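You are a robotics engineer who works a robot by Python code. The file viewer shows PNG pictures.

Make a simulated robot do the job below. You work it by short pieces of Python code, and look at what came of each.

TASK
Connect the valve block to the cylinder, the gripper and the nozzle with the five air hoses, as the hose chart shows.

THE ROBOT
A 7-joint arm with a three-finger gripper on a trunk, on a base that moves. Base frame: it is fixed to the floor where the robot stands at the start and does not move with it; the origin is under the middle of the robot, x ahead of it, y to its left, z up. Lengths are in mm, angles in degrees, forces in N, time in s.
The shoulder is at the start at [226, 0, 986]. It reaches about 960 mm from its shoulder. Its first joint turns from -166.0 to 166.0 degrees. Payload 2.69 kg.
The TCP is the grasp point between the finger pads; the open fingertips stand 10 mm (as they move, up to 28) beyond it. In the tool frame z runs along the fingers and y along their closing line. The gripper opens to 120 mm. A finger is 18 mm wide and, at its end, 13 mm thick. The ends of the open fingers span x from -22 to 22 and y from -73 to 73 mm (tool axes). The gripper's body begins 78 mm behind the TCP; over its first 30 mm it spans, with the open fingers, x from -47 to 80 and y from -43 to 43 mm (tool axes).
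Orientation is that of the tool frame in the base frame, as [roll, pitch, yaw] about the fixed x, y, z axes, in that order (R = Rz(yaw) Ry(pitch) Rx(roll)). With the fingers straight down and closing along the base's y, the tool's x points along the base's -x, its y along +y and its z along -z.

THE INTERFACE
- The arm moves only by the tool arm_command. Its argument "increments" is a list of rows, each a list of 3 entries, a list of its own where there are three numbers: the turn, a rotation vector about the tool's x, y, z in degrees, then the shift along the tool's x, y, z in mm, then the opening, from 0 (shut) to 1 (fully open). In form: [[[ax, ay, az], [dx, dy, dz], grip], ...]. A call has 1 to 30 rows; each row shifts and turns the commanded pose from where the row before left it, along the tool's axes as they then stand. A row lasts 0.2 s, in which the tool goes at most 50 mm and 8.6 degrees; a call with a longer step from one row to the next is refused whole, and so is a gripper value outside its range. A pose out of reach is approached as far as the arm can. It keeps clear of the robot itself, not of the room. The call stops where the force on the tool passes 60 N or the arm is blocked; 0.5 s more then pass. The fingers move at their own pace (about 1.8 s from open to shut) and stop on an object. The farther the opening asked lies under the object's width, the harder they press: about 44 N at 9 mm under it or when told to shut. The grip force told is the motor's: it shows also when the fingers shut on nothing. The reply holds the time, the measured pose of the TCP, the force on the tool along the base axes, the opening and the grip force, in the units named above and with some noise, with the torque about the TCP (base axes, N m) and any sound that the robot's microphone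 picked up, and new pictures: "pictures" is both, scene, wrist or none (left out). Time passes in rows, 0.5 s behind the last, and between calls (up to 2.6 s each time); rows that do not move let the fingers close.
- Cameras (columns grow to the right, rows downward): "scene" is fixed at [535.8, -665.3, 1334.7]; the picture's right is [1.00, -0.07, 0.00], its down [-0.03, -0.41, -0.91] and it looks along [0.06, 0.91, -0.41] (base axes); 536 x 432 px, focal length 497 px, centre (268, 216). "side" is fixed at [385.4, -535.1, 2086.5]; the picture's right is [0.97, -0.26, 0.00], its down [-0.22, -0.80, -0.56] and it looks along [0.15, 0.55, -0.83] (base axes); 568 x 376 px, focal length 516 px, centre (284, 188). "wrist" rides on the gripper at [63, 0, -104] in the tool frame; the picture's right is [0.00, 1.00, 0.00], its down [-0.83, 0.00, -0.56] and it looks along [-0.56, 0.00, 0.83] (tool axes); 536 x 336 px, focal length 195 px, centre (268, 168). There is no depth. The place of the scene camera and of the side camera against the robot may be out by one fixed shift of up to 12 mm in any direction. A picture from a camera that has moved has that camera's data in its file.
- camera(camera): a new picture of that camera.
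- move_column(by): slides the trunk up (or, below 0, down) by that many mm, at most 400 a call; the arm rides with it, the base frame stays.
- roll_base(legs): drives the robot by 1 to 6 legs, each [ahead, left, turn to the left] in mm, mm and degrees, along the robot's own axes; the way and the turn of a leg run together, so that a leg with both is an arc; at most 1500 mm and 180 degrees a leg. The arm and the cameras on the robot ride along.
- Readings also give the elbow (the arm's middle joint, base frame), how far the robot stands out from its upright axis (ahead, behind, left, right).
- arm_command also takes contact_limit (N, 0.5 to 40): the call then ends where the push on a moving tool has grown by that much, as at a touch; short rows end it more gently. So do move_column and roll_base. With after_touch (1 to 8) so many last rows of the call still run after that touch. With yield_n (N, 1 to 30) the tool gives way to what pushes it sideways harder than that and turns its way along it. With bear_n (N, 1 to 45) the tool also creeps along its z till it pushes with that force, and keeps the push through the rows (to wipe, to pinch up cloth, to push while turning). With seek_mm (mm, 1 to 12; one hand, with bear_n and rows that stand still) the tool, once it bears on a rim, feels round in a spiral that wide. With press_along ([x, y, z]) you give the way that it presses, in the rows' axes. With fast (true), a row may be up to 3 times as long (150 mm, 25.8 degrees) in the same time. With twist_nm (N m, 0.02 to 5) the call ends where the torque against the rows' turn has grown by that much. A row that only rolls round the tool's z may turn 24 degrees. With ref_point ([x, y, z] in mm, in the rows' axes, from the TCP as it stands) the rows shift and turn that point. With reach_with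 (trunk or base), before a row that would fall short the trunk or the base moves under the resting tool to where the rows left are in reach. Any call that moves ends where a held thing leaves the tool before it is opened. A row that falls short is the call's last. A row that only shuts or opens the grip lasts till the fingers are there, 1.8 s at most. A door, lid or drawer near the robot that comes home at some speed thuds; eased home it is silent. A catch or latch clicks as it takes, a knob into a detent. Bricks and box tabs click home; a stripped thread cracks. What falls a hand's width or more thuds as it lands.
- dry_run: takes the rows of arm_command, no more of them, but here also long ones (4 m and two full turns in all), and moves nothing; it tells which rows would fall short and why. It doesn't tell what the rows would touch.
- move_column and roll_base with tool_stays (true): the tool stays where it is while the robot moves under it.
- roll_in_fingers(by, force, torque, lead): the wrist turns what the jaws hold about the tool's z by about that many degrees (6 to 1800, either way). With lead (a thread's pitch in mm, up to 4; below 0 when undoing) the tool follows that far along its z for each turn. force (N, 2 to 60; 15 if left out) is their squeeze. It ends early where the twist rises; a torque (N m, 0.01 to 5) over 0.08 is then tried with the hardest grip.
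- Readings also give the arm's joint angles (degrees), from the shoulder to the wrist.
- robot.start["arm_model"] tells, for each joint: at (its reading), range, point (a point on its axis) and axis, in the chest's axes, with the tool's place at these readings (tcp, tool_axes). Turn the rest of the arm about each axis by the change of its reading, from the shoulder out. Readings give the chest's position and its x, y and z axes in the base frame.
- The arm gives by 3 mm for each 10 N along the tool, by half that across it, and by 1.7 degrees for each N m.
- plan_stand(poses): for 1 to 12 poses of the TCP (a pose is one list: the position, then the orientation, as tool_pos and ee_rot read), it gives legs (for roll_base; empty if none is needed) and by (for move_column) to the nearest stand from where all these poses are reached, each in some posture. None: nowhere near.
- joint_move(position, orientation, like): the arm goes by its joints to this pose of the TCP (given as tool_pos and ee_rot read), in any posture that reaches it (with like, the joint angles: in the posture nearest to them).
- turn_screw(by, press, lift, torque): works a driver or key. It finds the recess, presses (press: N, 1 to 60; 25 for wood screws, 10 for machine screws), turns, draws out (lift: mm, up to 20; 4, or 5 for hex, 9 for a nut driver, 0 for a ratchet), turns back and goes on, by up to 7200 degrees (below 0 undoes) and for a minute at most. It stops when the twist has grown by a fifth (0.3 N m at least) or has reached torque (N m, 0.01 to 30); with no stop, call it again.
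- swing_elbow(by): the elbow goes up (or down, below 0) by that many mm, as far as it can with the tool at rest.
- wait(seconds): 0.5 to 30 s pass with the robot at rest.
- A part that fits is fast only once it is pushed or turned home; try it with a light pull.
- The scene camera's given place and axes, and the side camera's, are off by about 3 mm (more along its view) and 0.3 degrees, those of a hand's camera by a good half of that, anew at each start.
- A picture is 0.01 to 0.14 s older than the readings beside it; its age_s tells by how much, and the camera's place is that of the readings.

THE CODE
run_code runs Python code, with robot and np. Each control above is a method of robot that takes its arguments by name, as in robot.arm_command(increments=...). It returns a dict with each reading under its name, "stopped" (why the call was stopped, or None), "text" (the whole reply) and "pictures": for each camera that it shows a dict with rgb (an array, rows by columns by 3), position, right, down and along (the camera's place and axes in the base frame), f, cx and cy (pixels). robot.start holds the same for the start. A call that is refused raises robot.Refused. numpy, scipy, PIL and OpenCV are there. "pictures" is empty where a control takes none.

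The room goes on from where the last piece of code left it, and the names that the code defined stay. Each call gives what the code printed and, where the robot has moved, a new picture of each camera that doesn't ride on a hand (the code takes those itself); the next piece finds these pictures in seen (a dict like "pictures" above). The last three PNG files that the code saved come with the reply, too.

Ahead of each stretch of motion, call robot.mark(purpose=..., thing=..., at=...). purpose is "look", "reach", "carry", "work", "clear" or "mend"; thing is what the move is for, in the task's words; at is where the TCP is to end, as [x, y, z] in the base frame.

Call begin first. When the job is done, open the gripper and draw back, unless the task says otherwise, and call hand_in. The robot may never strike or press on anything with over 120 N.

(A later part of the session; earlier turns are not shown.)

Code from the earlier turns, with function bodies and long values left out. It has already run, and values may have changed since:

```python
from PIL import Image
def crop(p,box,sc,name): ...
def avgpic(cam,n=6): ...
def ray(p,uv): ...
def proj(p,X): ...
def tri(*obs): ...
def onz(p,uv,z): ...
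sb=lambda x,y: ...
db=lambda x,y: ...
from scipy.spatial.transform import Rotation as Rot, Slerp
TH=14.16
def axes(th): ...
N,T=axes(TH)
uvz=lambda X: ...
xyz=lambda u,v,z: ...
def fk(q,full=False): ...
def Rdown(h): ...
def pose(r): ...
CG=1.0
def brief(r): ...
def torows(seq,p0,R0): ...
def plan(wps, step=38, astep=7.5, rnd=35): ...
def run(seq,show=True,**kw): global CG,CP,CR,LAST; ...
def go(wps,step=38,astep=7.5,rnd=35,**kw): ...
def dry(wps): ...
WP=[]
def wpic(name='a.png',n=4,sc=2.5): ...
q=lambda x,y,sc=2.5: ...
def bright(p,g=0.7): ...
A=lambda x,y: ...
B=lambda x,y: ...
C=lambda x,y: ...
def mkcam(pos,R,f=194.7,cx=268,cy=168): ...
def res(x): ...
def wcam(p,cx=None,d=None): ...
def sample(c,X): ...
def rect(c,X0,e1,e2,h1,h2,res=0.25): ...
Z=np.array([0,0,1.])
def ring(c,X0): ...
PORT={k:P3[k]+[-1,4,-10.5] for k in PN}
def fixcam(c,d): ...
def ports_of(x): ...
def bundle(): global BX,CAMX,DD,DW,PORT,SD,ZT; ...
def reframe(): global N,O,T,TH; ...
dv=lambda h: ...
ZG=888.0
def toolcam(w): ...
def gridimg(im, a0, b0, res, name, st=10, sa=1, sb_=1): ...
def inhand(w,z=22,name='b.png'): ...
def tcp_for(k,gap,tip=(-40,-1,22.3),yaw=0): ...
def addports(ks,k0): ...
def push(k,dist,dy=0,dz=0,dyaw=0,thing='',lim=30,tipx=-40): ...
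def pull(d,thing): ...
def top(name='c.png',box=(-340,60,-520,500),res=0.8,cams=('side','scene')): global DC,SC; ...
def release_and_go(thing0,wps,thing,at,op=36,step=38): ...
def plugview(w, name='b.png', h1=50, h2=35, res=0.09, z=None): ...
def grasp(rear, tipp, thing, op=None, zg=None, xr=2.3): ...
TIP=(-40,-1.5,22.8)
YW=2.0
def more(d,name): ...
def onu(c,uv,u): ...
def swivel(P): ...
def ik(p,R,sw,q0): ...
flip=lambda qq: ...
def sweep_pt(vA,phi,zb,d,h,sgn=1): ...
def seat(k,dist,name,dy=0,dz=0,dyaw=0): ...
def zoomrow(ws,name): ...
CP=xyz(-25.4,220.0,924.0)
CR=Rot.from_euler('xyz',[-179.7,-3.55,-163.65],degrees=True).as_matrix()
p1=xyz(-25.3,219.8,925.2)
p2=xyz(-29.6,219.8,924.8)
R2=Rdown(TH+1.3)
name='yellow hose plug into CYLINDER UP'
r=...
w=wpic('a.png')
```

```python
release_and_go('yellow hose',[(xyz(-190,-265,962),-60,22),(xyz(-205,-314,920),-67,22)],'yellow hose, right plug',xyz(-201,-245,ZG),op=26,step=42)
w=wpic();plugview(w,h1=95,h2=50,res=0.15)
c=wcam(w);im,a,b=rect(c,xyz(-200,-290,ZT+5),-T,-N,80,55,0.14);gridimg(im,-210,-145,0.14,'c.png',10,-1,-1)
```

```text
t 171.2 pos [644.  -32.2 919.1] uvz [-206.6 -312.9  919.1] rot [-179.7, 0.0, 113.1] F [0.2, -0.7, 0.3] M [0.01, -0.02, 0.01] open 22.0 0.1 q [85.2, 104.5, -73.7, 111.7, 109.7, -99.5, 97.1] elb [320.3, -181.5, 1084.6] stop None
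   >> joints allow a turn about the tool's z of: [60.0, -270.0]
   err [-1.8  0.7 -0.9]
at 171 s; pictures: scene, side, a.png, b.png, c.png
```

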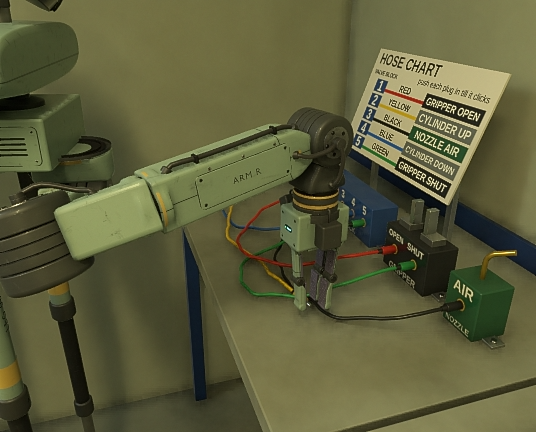

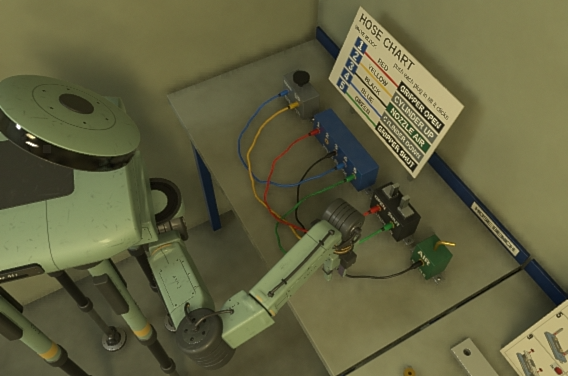

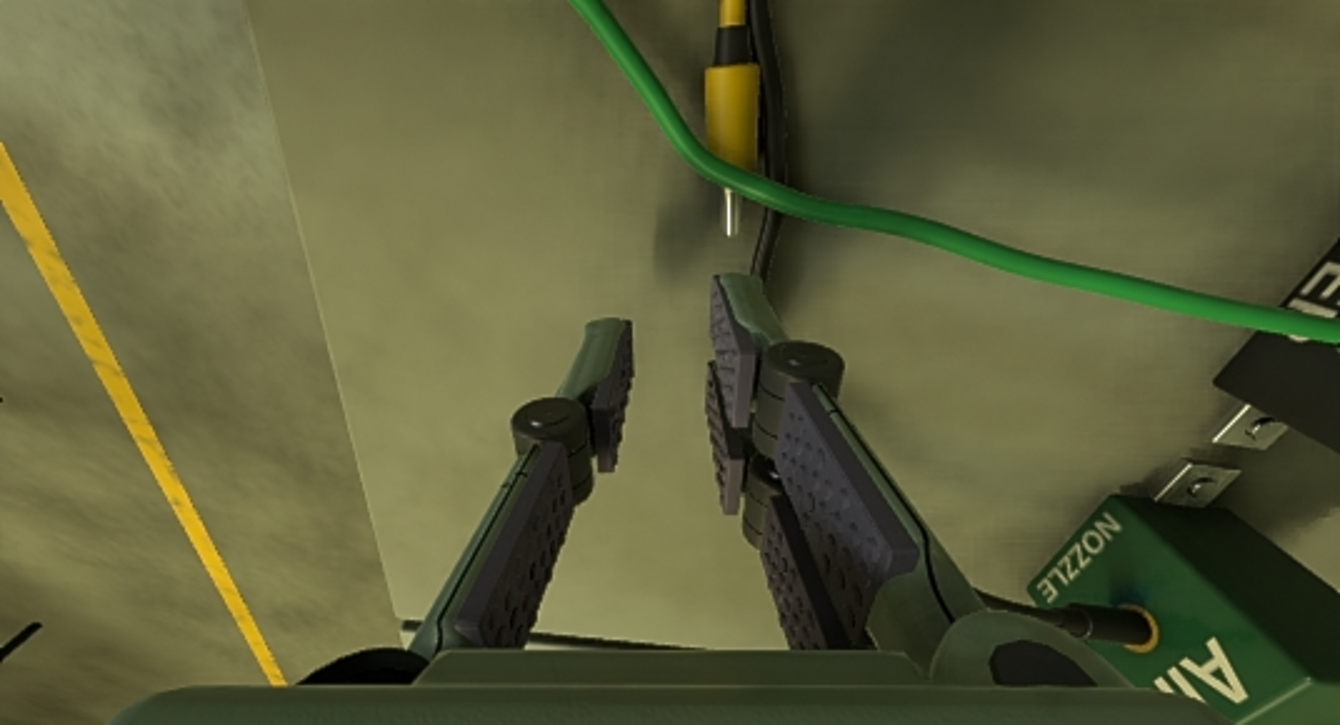

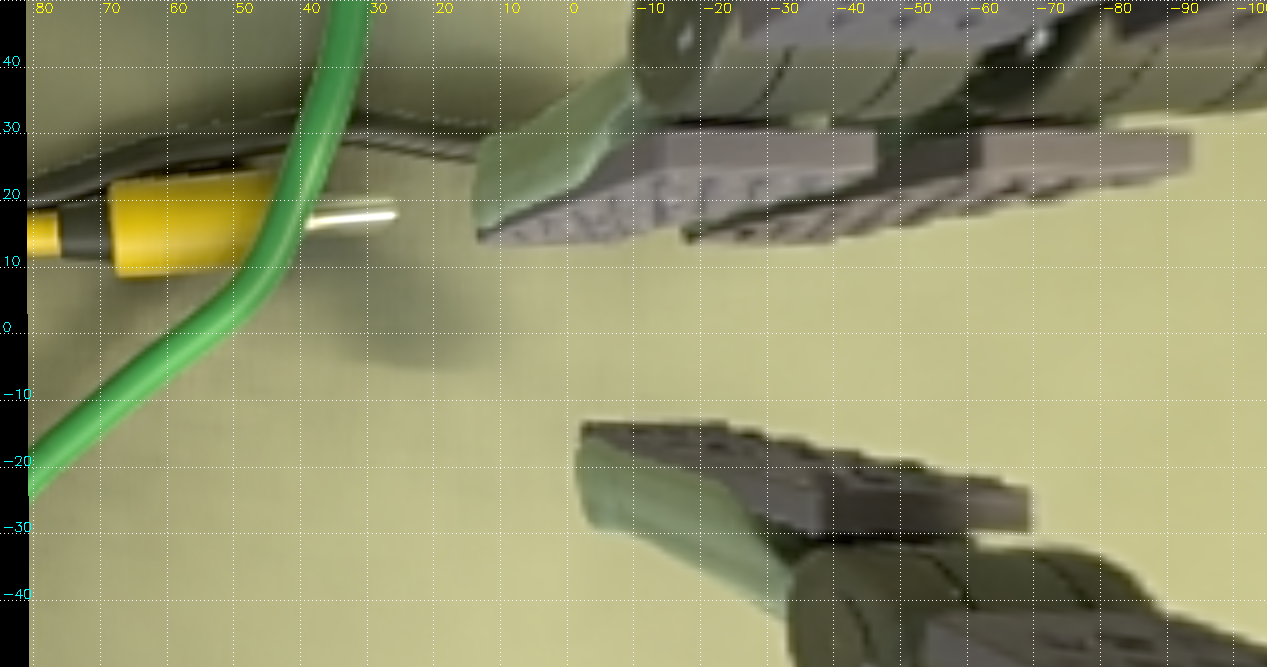

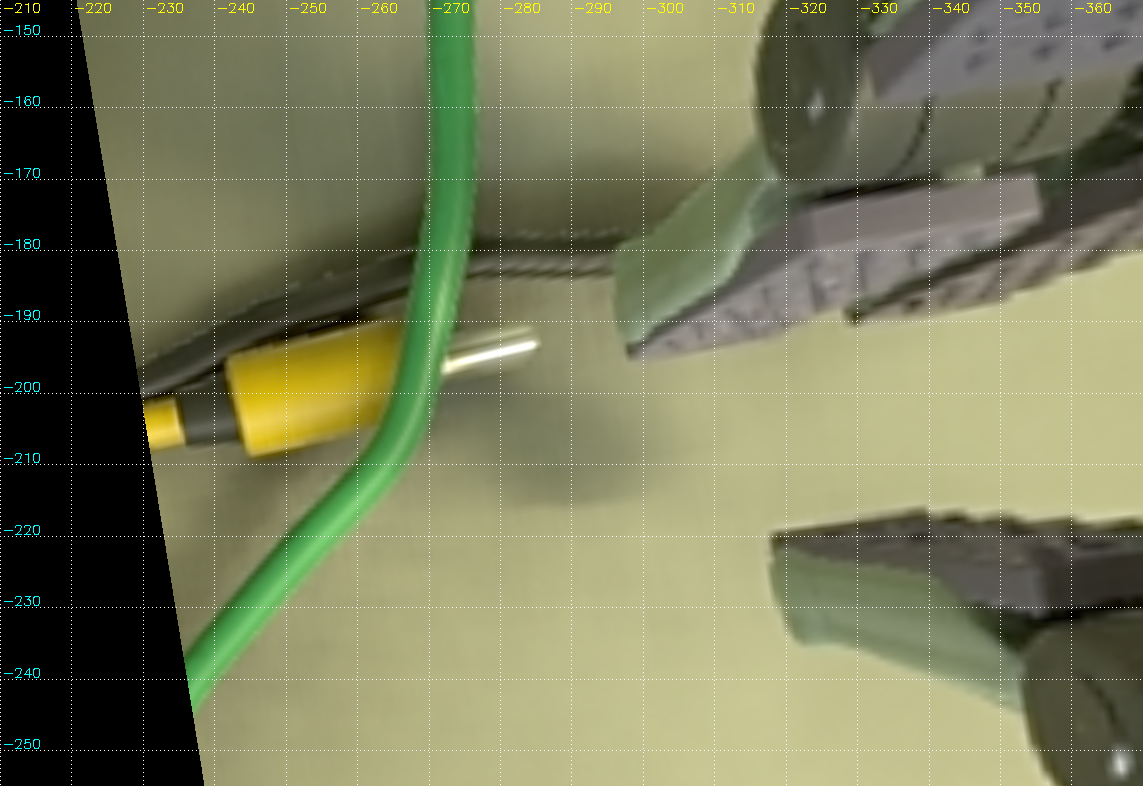

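```python
def tl(x,y,z): 
    p=CP+CR@np.array([x,y,0]);p[2]=z;return p
wp=[(tl(-2,-4.5,902),-67,22),(tl(-2,-4.5,888.9),-67,22),(tl(-2,20.5,888.9),-64,22),(tl(66.3,15.8,888.7),-63.5,22)]
robot.mark(purpose='reach',thing='yellow hose, right plug',at=wp[-1][0].tolist())
r=go(wp,step=11,rnd=5)
w=wpic('c.png');plugview(w)
```

```text
t 174.3 pos [633.5  35.  887.9] uvz [-200.4 -245.1  887.9] rot [-179.9, 0.4, 116.3] F [0.4, -0.5, 0.6] M [-0.01, -0.01, -0.03] open 22.0 0.0 q [81.4, 103.1, -75.0, 120.9, 108.7, -95.8, 105.9] elb [347.1, -180.5, 1078.1] stop None
   >> joints allow a turn about the tool's z of: [70.0, -280.0]
   err [-0.9  0.7 -0.8]
at 174 s; pictures: scene, side, c.png, b.png
```

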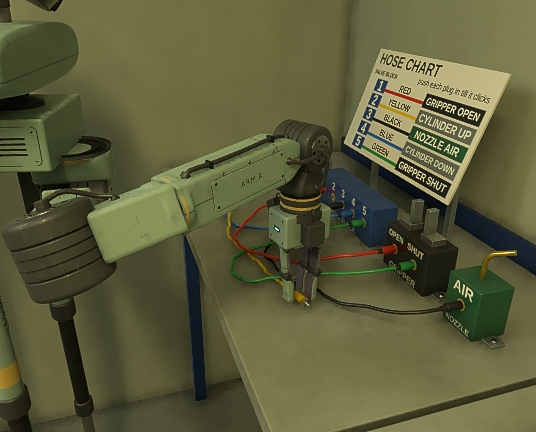

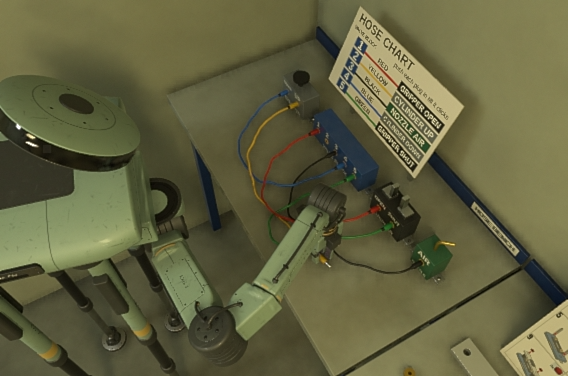

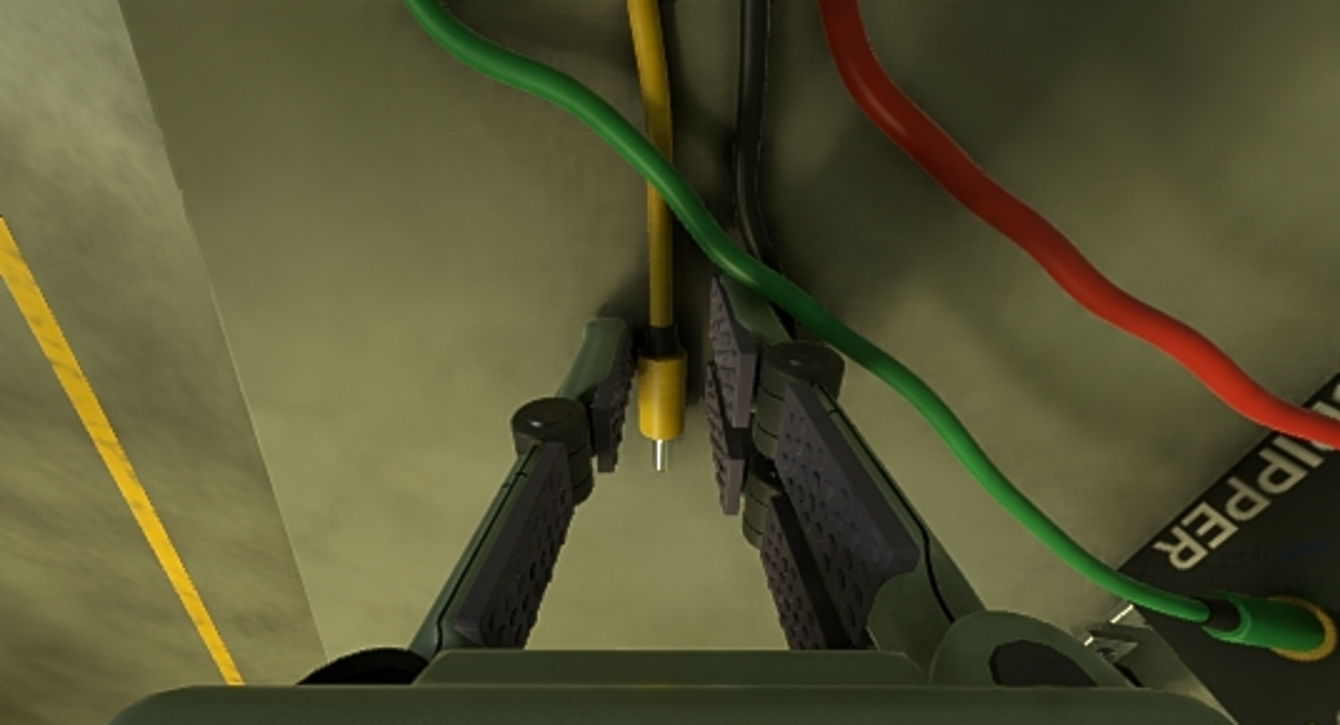

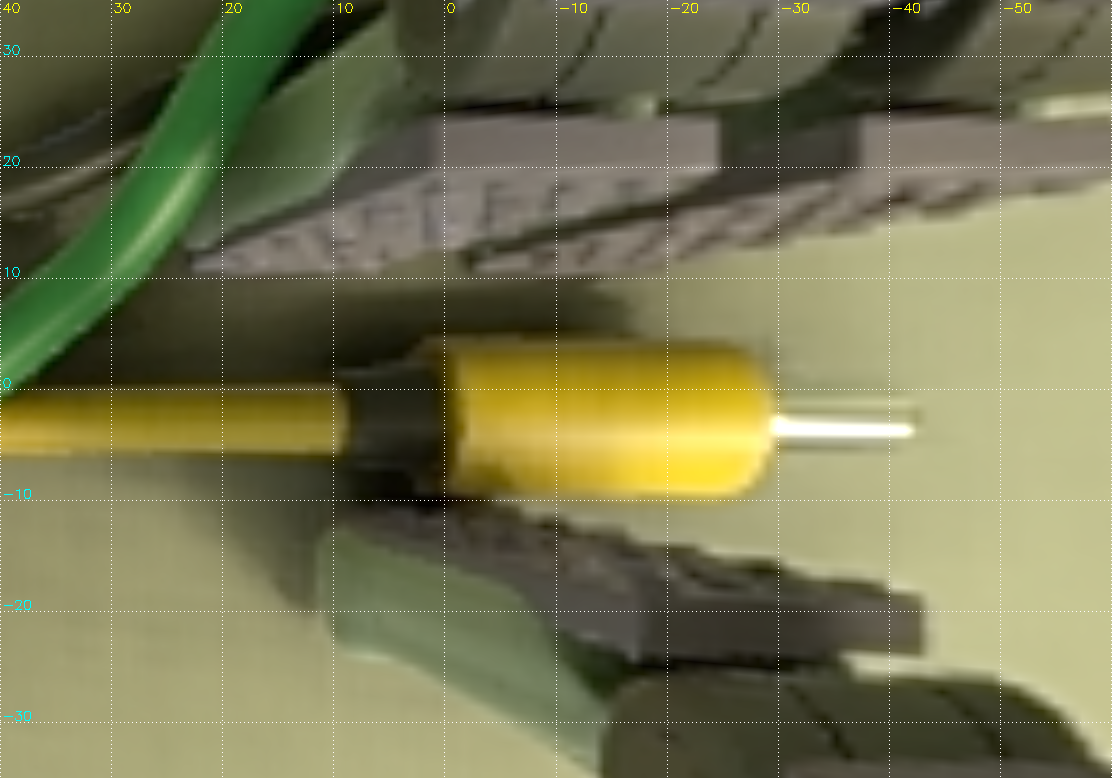

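```python
g=CP+CR@np.array([-0.7,-2,0])
r=run([(g,CR,CG),(g,CR,0.0)])
w=wpic(None);inhand(w,22.5,'a.png')
SW=[sweep_pt(220,23.5,882,528,-75,-1),sweep_pt(220,29,935,562,-85,-1),sweep_pt(220,37.5,988,570,-85,-1)]
for p,h,_ in SW:print(p,uvz(p))
tgt=tcp_for('2',8,TIP,YW)
t=robot.dry_run(increments=torows([(p,Rdown(h),0) for p,h,_ in SW+[(xyz(-250,-110,1010),-40,None),(xyz(-90,35,965),10,None),(tgt,16,None)]],CP,CR))['text'];print(t)
if t.startswith('every') and 12.5<r['opening']<16.5:
    robot.mark(purpose='carry',thing='yellow hose, plug for valve port 2, round the green and red loops',at=tgt.tolist())
    go(SW,step=26)
    p=avgpic('scene',3);crop(p,(100,100,440,360),3.5,'b.png')
    w=wpic('c.png')
```

```text
t 175.4 pos [632.1  33.4 888.8] uvz [-202.1 -246.3  888.8] rot [179.9, 0.4, 116.8] F [1.9, -0.5, -0.1] M [-0.03, 0.0, -0.02] open 14.1 43.9 q [81.8, 102.9, -74.9, 121.1, 108.7, -96.0, 105.2] elb [345.0, -179.1, 1077.0] stop None
   >> joints allow a turn about the tool's z of: [70.0, -280.0]
   err [-0.9  0.6  0.1]
[598.   -3.5 904.7] [-244.2 -273.8  904.7]
[538.2 -25.6 957.7] [-307.6 -280.6  957.7]
[ 458.6   -0.6 1010.7] [-378.7 -237.  1010.7]
every row is in reach
t 178.2 pos [ 458.3   -0.9 1010.8] uvz [-379.  -237.2 1010.8] rot [-179.7, 0.0, 95.4] F [-0.5, 0.8, -0.6] M [0.01, -0.02, 0.02] open 13.6 44.0 q [111.2, 107.6, -47.1, 130.5, 133.1, -107.6, 117.9] elb [161.1, -161.8, 1115.1] stop None
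   >> joints allow a turn about the tool's z of: [10.0, -290.0]
   err [-0.3 -0.3  0.1]
at 179 s; pictures: scene, side, a.png, b.png, c.png
```

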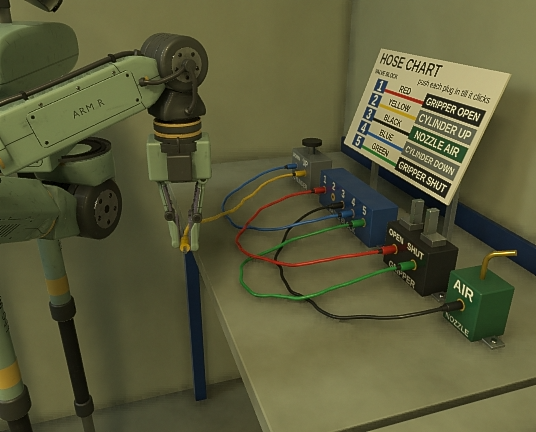

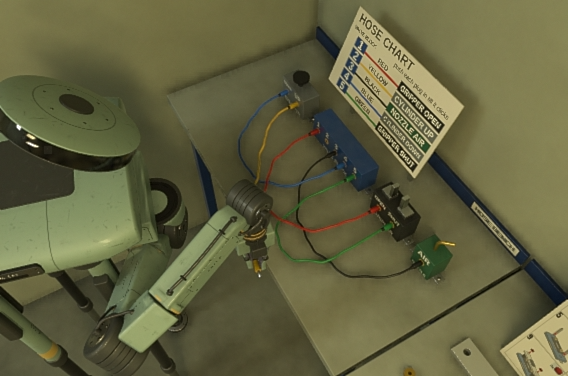

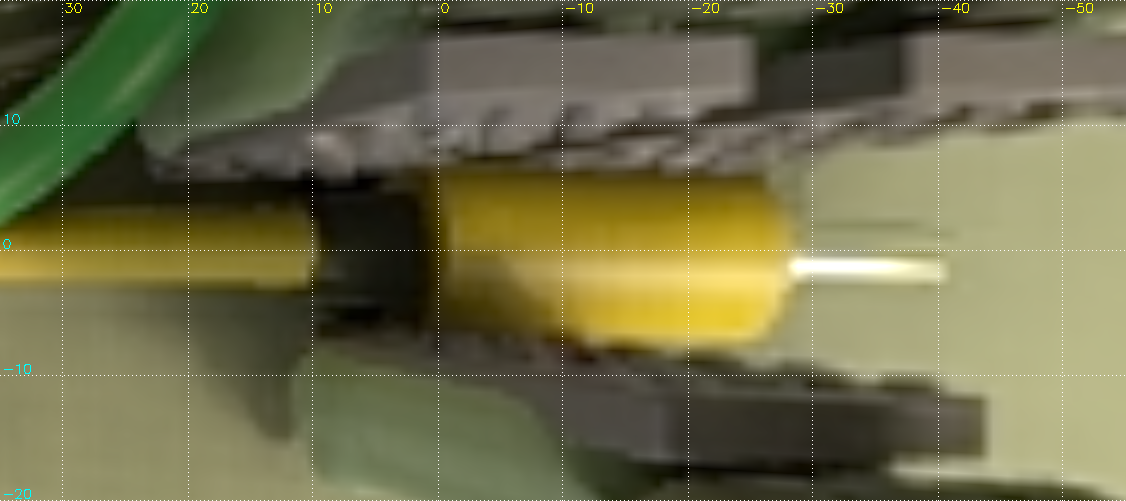

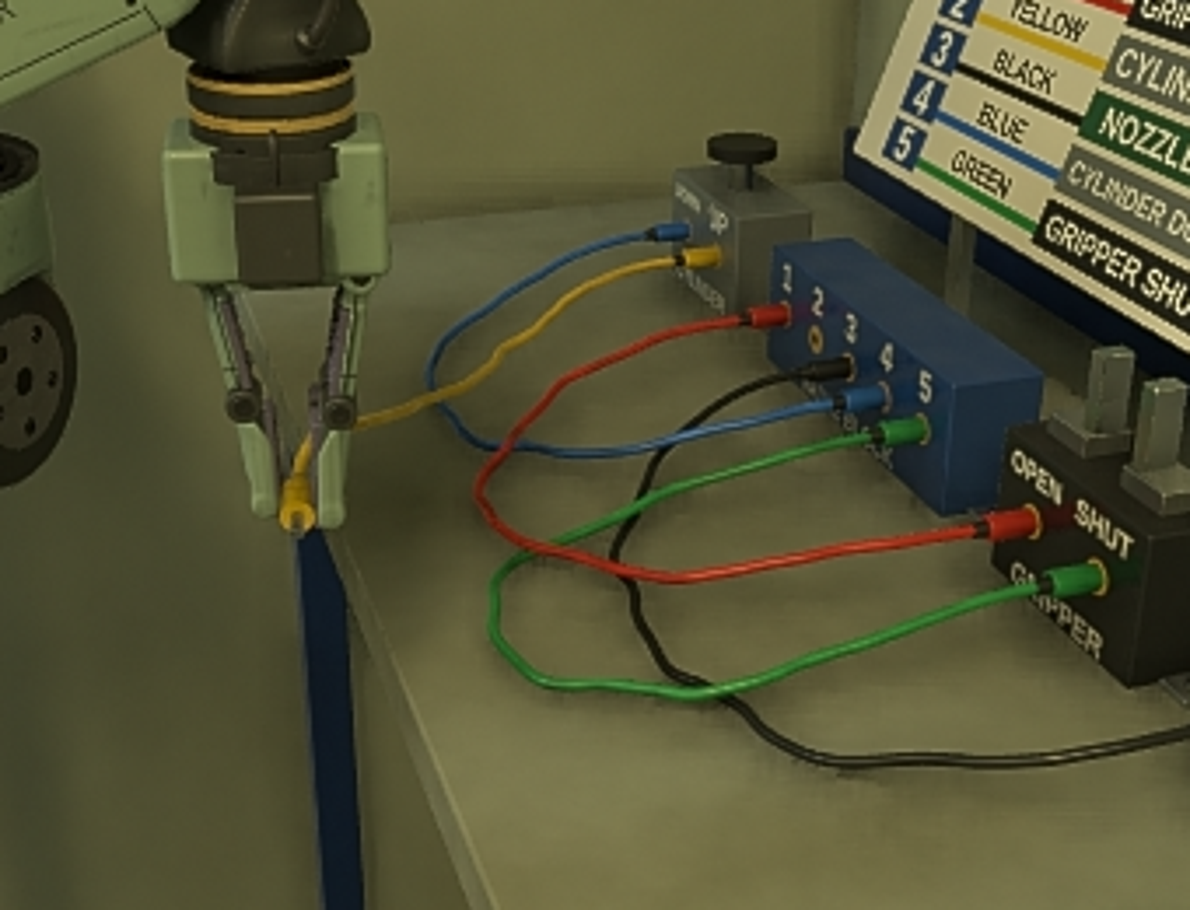

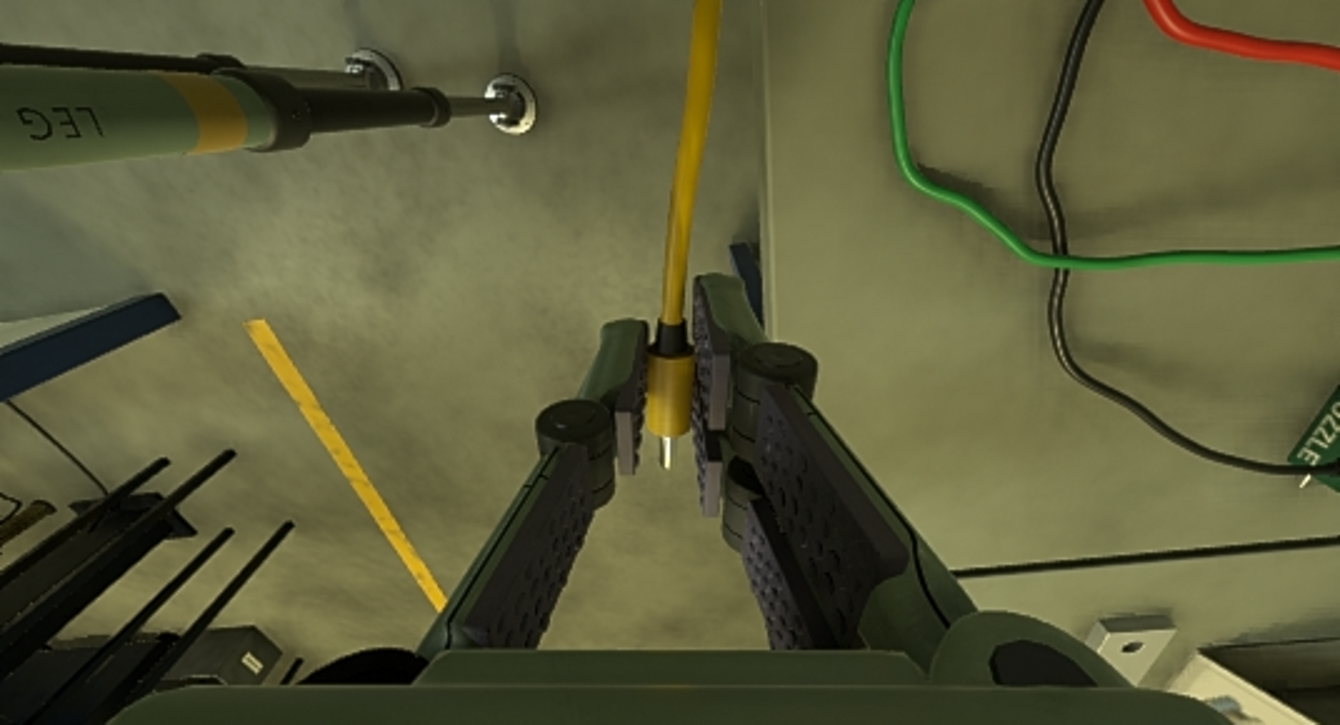

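```python
tgt=tcp_for('2',8,(-40,-1.3,22.8),1.8)+np.array([0.6,-0.2,0.3])
robot.mark(purpose='carry',thing='yellow hose, plug for valve port 2',at=tgt.tolist())
go([(xyz(-235,-125,1010),-42,None),(xyz(-75,35,965),12,None),(tgt,TH+1.8,None)],step=30,rnd=40)
w=wpic();inhand(w,22.8)
h=addports(['2'],'2')
p=avgpic('scene',8);crop(bright(p),(280,160,360,225),13,'c.png')
```

```text
t 183.5 pos [708.1 358.  925.5] uvz [-49.2  49.9 925.5] rot [-179.8, -0.1, -164.0] F [0.4, 0.7, -0.3] M [0.02, 0.0, 0.01] open 14.1 43.9 q [28.8, 107.7, -79.0, 99.4, 109.4, -97.7, 57.6] elb [574.5, 24.1, 1103.9] stop None
   >> joints allow a turn about the tool's z of: [120.0, -230.0]
   err [-2.2  1.7 -0.6]
2 [ 0.   1.3 -0.2] [9.1 3.9 0.7] True
ports [14.13, -0.0, 903.02, 250.16, 0.12, -245.07, -400.54, 48.0] zt 858.44 cam [62.28, -0.52, -102.35, 0.08, -0.14, -0.02, 27.72, 9.92] 
sig [0.05, 0.25, 0.51, 0.33, 0.21, 0.26, 0.34, 0.07, 0.78, 0.25, 0.19, 0.44, 0.06, 0.11, 0.06, 0.52, 0.4] rms 0.44733143780948 [-1.1 -2.  -6.9 -0.2 -0.2 -0.1] [ -1.5   2.1 -10.3  -0.1   0.1  -0. ]
[[ 0.   0.  -0.  -0.   0.   0. ]
 [ 0.   0.   0.  -0.  -0.   0. ]
 [-0.   0.   0.  -0.  -0.   0. ]
 [ 0.3 -0.9  0.1 -0.  -0.  -0.1]]
hole in tool [-49.13, -2.33, 22.49] true-cmd [-1.9  0.8 -0.6]
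at 183 s; pictures: scene, side, a.png, b.png, c.png
```

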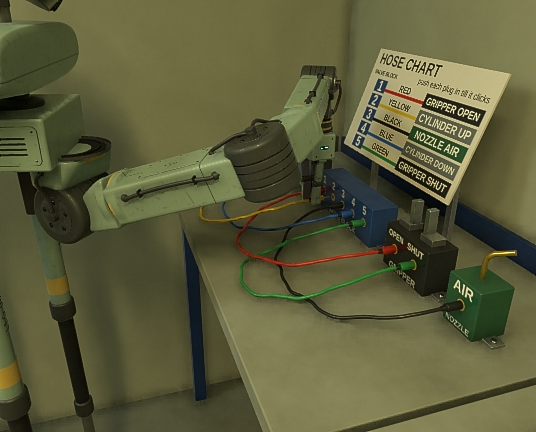

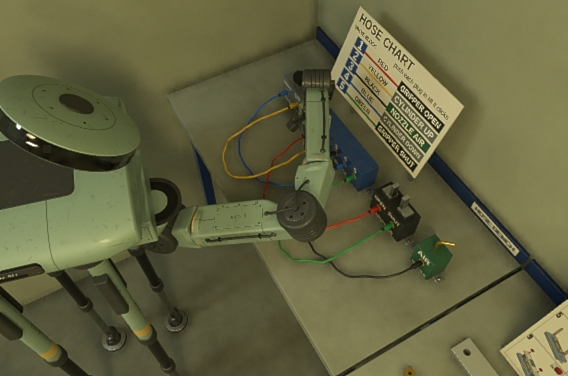

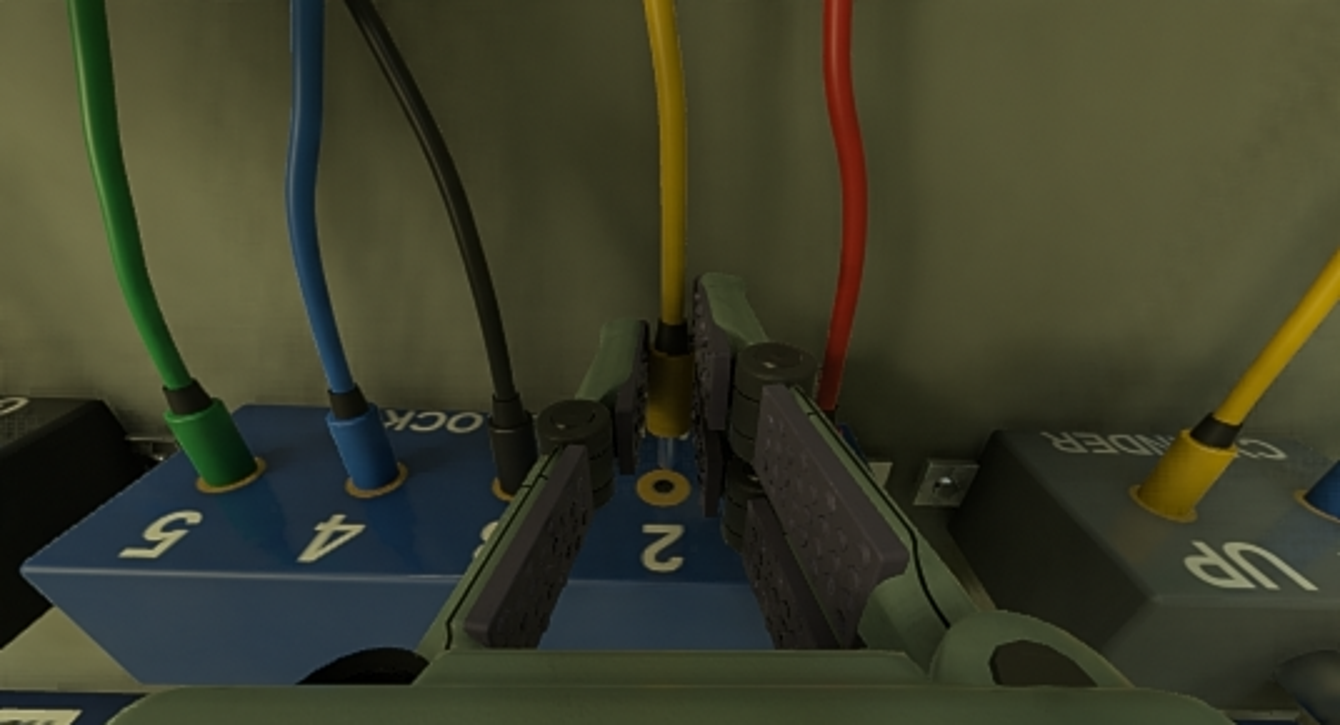

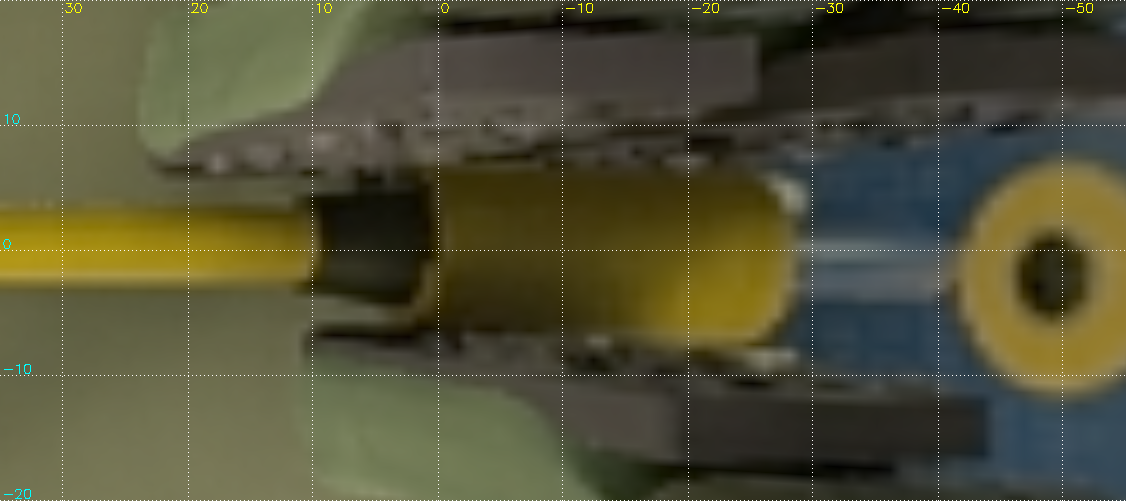

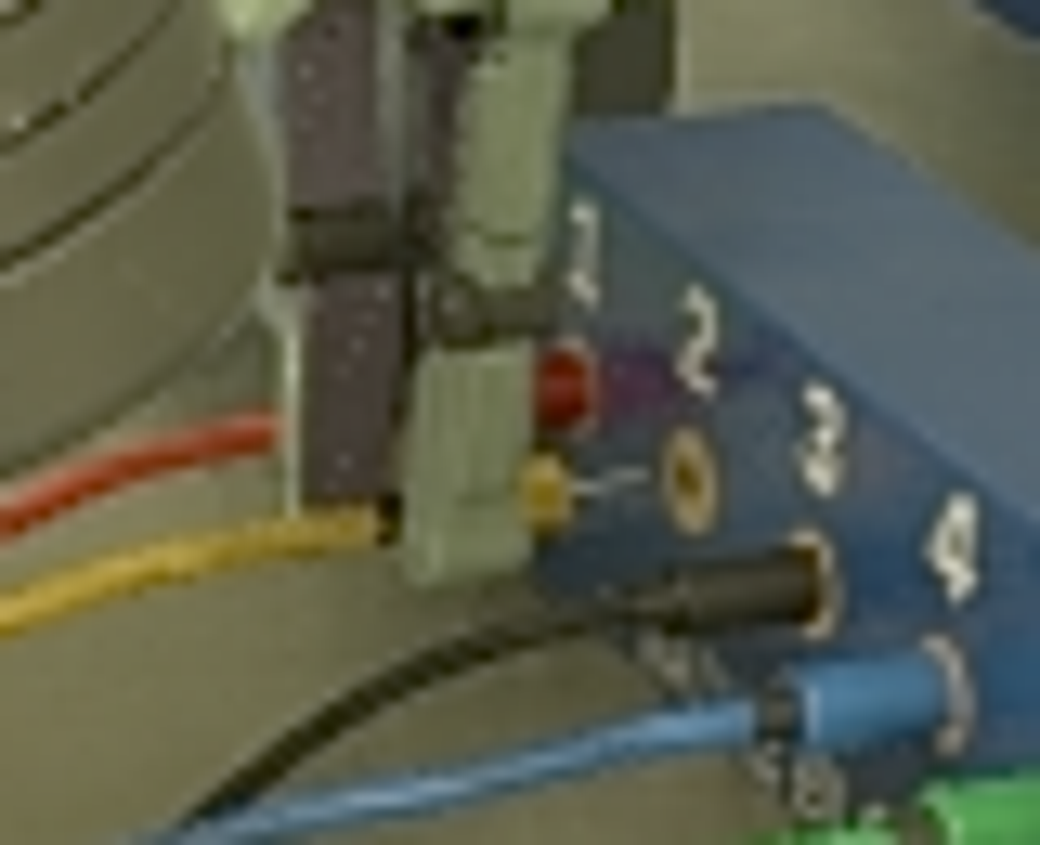

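```python
p=avgpic('scene',24);c=fixcam(p,SD)
X2,uv,pr=ring(c,PORT['2']);print('ring',uvz(X2)-uvz(PORT['2']),pr)
ims=[]
for k,dvv in (('2',0.9),('4',0),('5',0)):
    X0=PORT[k]+(X2-PORT['2'])+dvv*T
    im,a,b=rect(c,X0-40*N,N,-Z,50,13,0.09);gridimg(im,-90,13,0.09,'t.png',10,1,-1);ims.append(np.array(Image.open('t.png')))
    sc={'2':(im[...,0]+im[...,1])/2-im[...,2],'4':im[...,2]-im[...,0],'5':im[...,1]-(im[...,0]+im[...,2])/2}[k]
    out=[]
    for u in ([-72,-68,-64,-62,-31,-29,-27] if k=='2' else [-47,-43,-39,-37]):
        col=sc[:,int((u+90)/0.09)];zz=-b[:,0];wt=np.clip(col-(col.max()+np.percentile(col,20))/2,0,None);out.append((u,round(float((wt*zz).sum()/wt.sum()),2)))
    print(k,out)
    if k=='2':
        L=im.mean(-1)
        for u in (-22,-19,-16,-13,-11):
            col=L[:,int((u+90)/0.09)];zz=-b[:,0];m=abs(zz)<7;wt=np.clip(col-(col[m].max()+np.percentile(col[m],20))/2,0,None)*m;print(u,round(float((wt*zz).sum()/wt.sum()),2),end='; ')
Image.fromarray(np.vstack(ims)).save('a.png')
zoomrow([WP[-3],WP[-2],WP[-1]],'b.png')
```

```text
ring [-0.   0.1  0.3] [10.6  7.5  1.4]
2 [(-72, -1.69), (-68, -1.93), (-64, -2.0), (-62, -2.1), (-31, 1.5), (-29, 1.39), (-27, 0.93)]
-22 0.95; -19 0.56; -16 0.35; -13 1.94; -11 1.92; 4 [(-47, -0.2), (-43, -0.1), (-39, -0.04), (-37, -0.13)]
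5 [(-47, -0.89), (-43, -0.67), (-39, -0.58), (-37, -0.57)]
at 183 s; pictures: t.png, a.png, b.png
```

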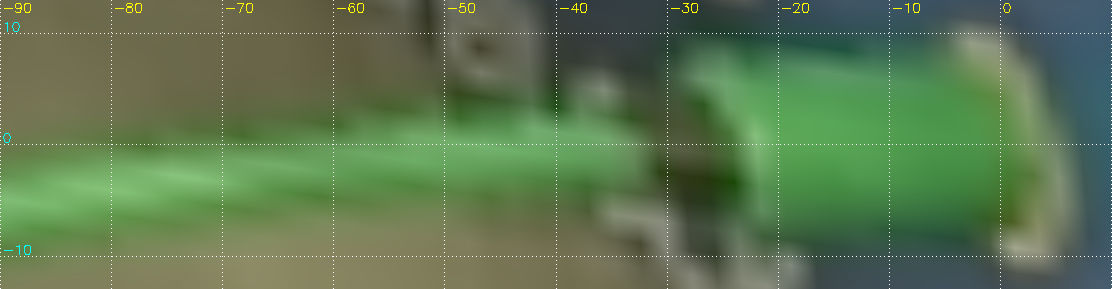

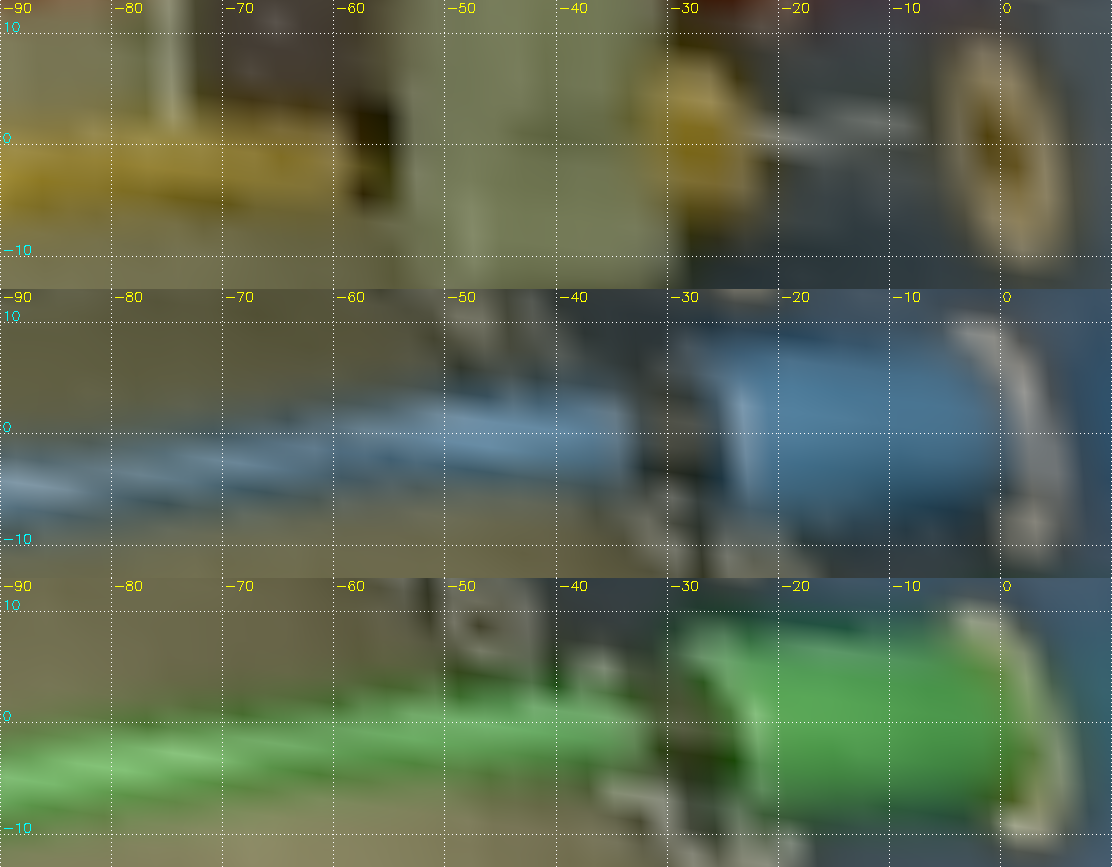

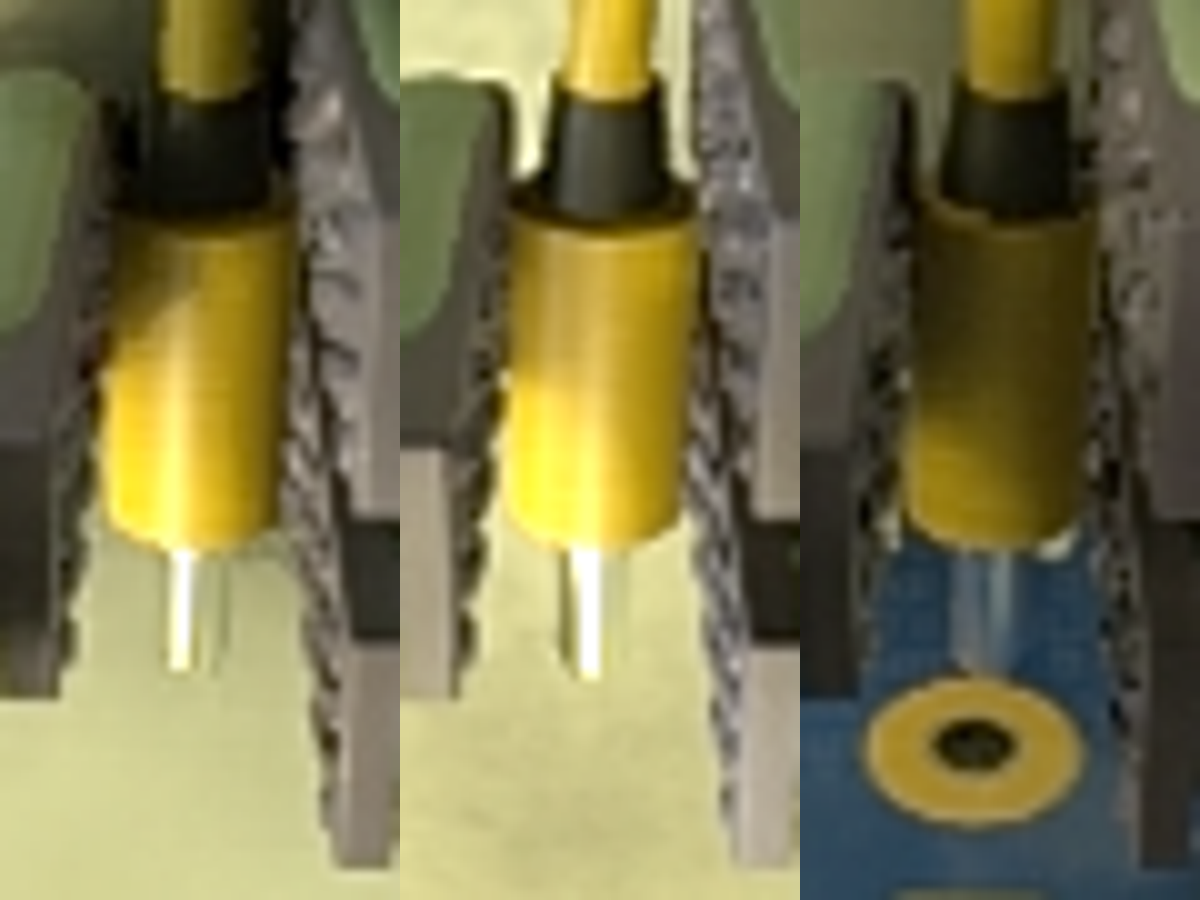

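```python
name='yellow hose plug into valve port 2'
p0=CP+CR@np.array([0,-0.5,0]);dist=31
robot.mark(purpose='work',thing=name,at=(p0+dist*N).tolist())
fr=[.07,.18,.31,.45,.6,.74,.85,.94,1];dzs=[-.8,-1.3,-1.3,-1.2,-.8,-.4,0,0,0]
r=run([(p0+dist*x*N+dz*Z,CR,0.0) for x,dz in zip(fr,dzs)],contact_limit=23)
if 'snap' in r['text'] and not r['stopped']:
    F=-np.array(r['ft_force'])@N;r=pull(max(F,0)*0.38+3.0,'light pull: '+name);print(F,np.array(r['ft_force'])@N)
w=wpic('a.png');inhand(w,22.5,'b.png')
```

```text
t 185.6 pos [733.8 361.9 926.4] uvz [-23.3  47.3 926.4] rot [-179.8, -1.0, -164.0] F [-15.9, -6.5, -0.1] M [-0.1, 0.32, -0.05] open 14.1 43.6 q [25.6, 106.9, -80.3, 92.7, 108.3, -99.3, 53.9] elb [583.0, 47.1, 1094.7] stop None
   >> joints allow a turn about the tool's z of: [120.0, -220.0]
   >> heard: snap
   err [-6.7 -1.5  0.3]
t 186.3 pos [732.8 362.9 924.9] uvz [-24.1  48.5 924.9] rot [-180.0, 0.4, -164.4] F [9.5, 0.5, 0.0] M [0.0, -0.17, -0.07] open 14.1 43.7 q [26.5, 106.9, -79.7, 94.4, 107.6, -98.4, 55.0] elb [586.7, 34.7, 1095.5] stop None
   >> joints allow a turn about the tool's z of: [120.0, -230.0]
   err [ 1.5  1.9 -1.2]
17.00565552761854 9.33469115963296
at 186 s; pictures: scene, side, a.png, b.png
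```

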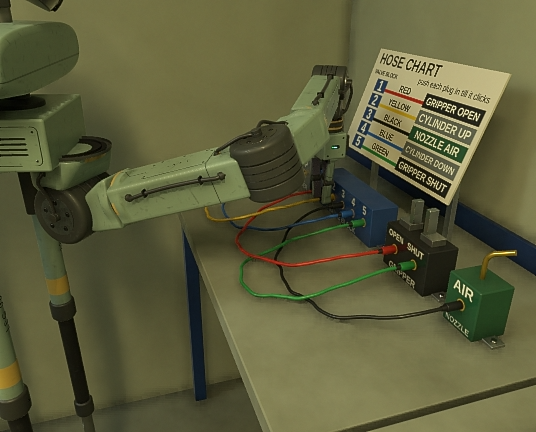

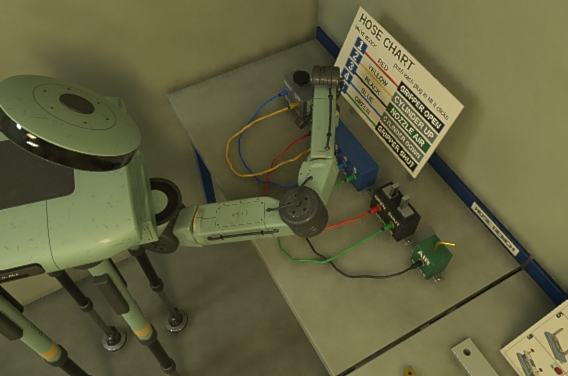

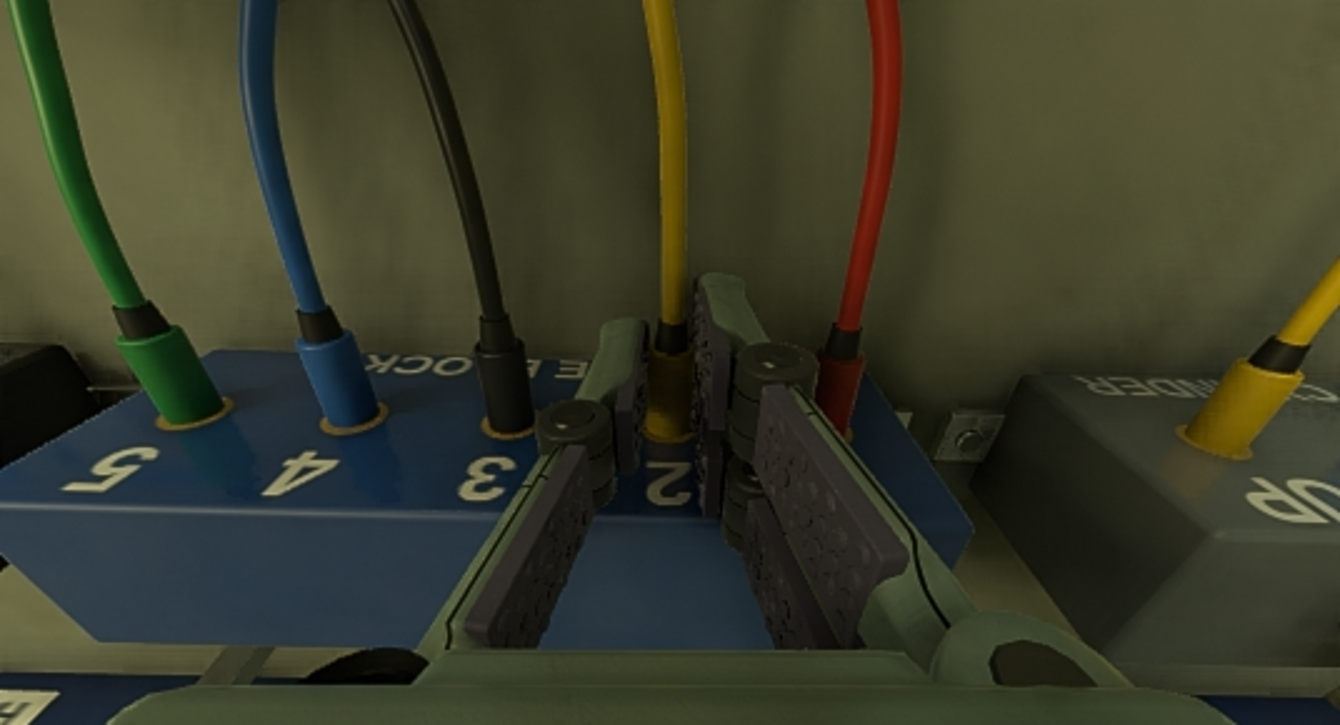

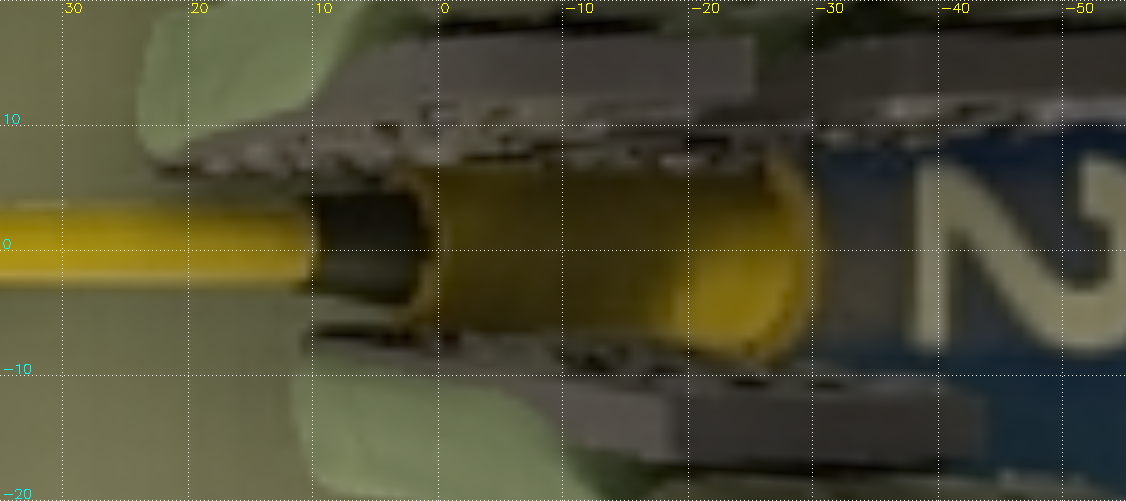

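```python
up=CP-5*N+Z*45;end=xyz(-215,110,1060)
t=robot.dry_run(increments=torows([(up,CR,.2),(end,Rdown(14),1)],CP,CR))['text'];print(t)
if not t.startswith('every'): end=xyz(-200,100,1030)
robot.mark(purpose='clear',thing='yellow hose',at=end.tolist())
run([(CP,CR,26/120)]+plan([(up,CR,26),(end,14,120)],step=26,rnd=14))
w=wpic('a.png')
p=avgpic('scene',6);crop(bright(p,.85),(190,130,530,350),4,'b.png')
p=avgpic('side',6);crop(bright(p,.85),(200,55,480,295),4.5,'c.png')
```

```text
every row is in reach
t 190.1 pos [ 531.1  376.3 1060.3] uvz [-216.4  110.7 1060.3] rot [179.9, -0.2, -166.0] F [0.5, -0.8, 0.7] M [0.02, -0.04, 0.0] open 120.1 0.1 q [29.0, 118.1, -56.6, 111.3, 130.1, -106.4, 82.8] elb [543.8, 35.9, 1175.3] stop None
   >> joints allow a turn about the tool's z of: [90.0, -260.0]
   err [-1.5  0.4  0.3]
at 190 s; pictures: scene, side, a.png, b.png, c.png
```

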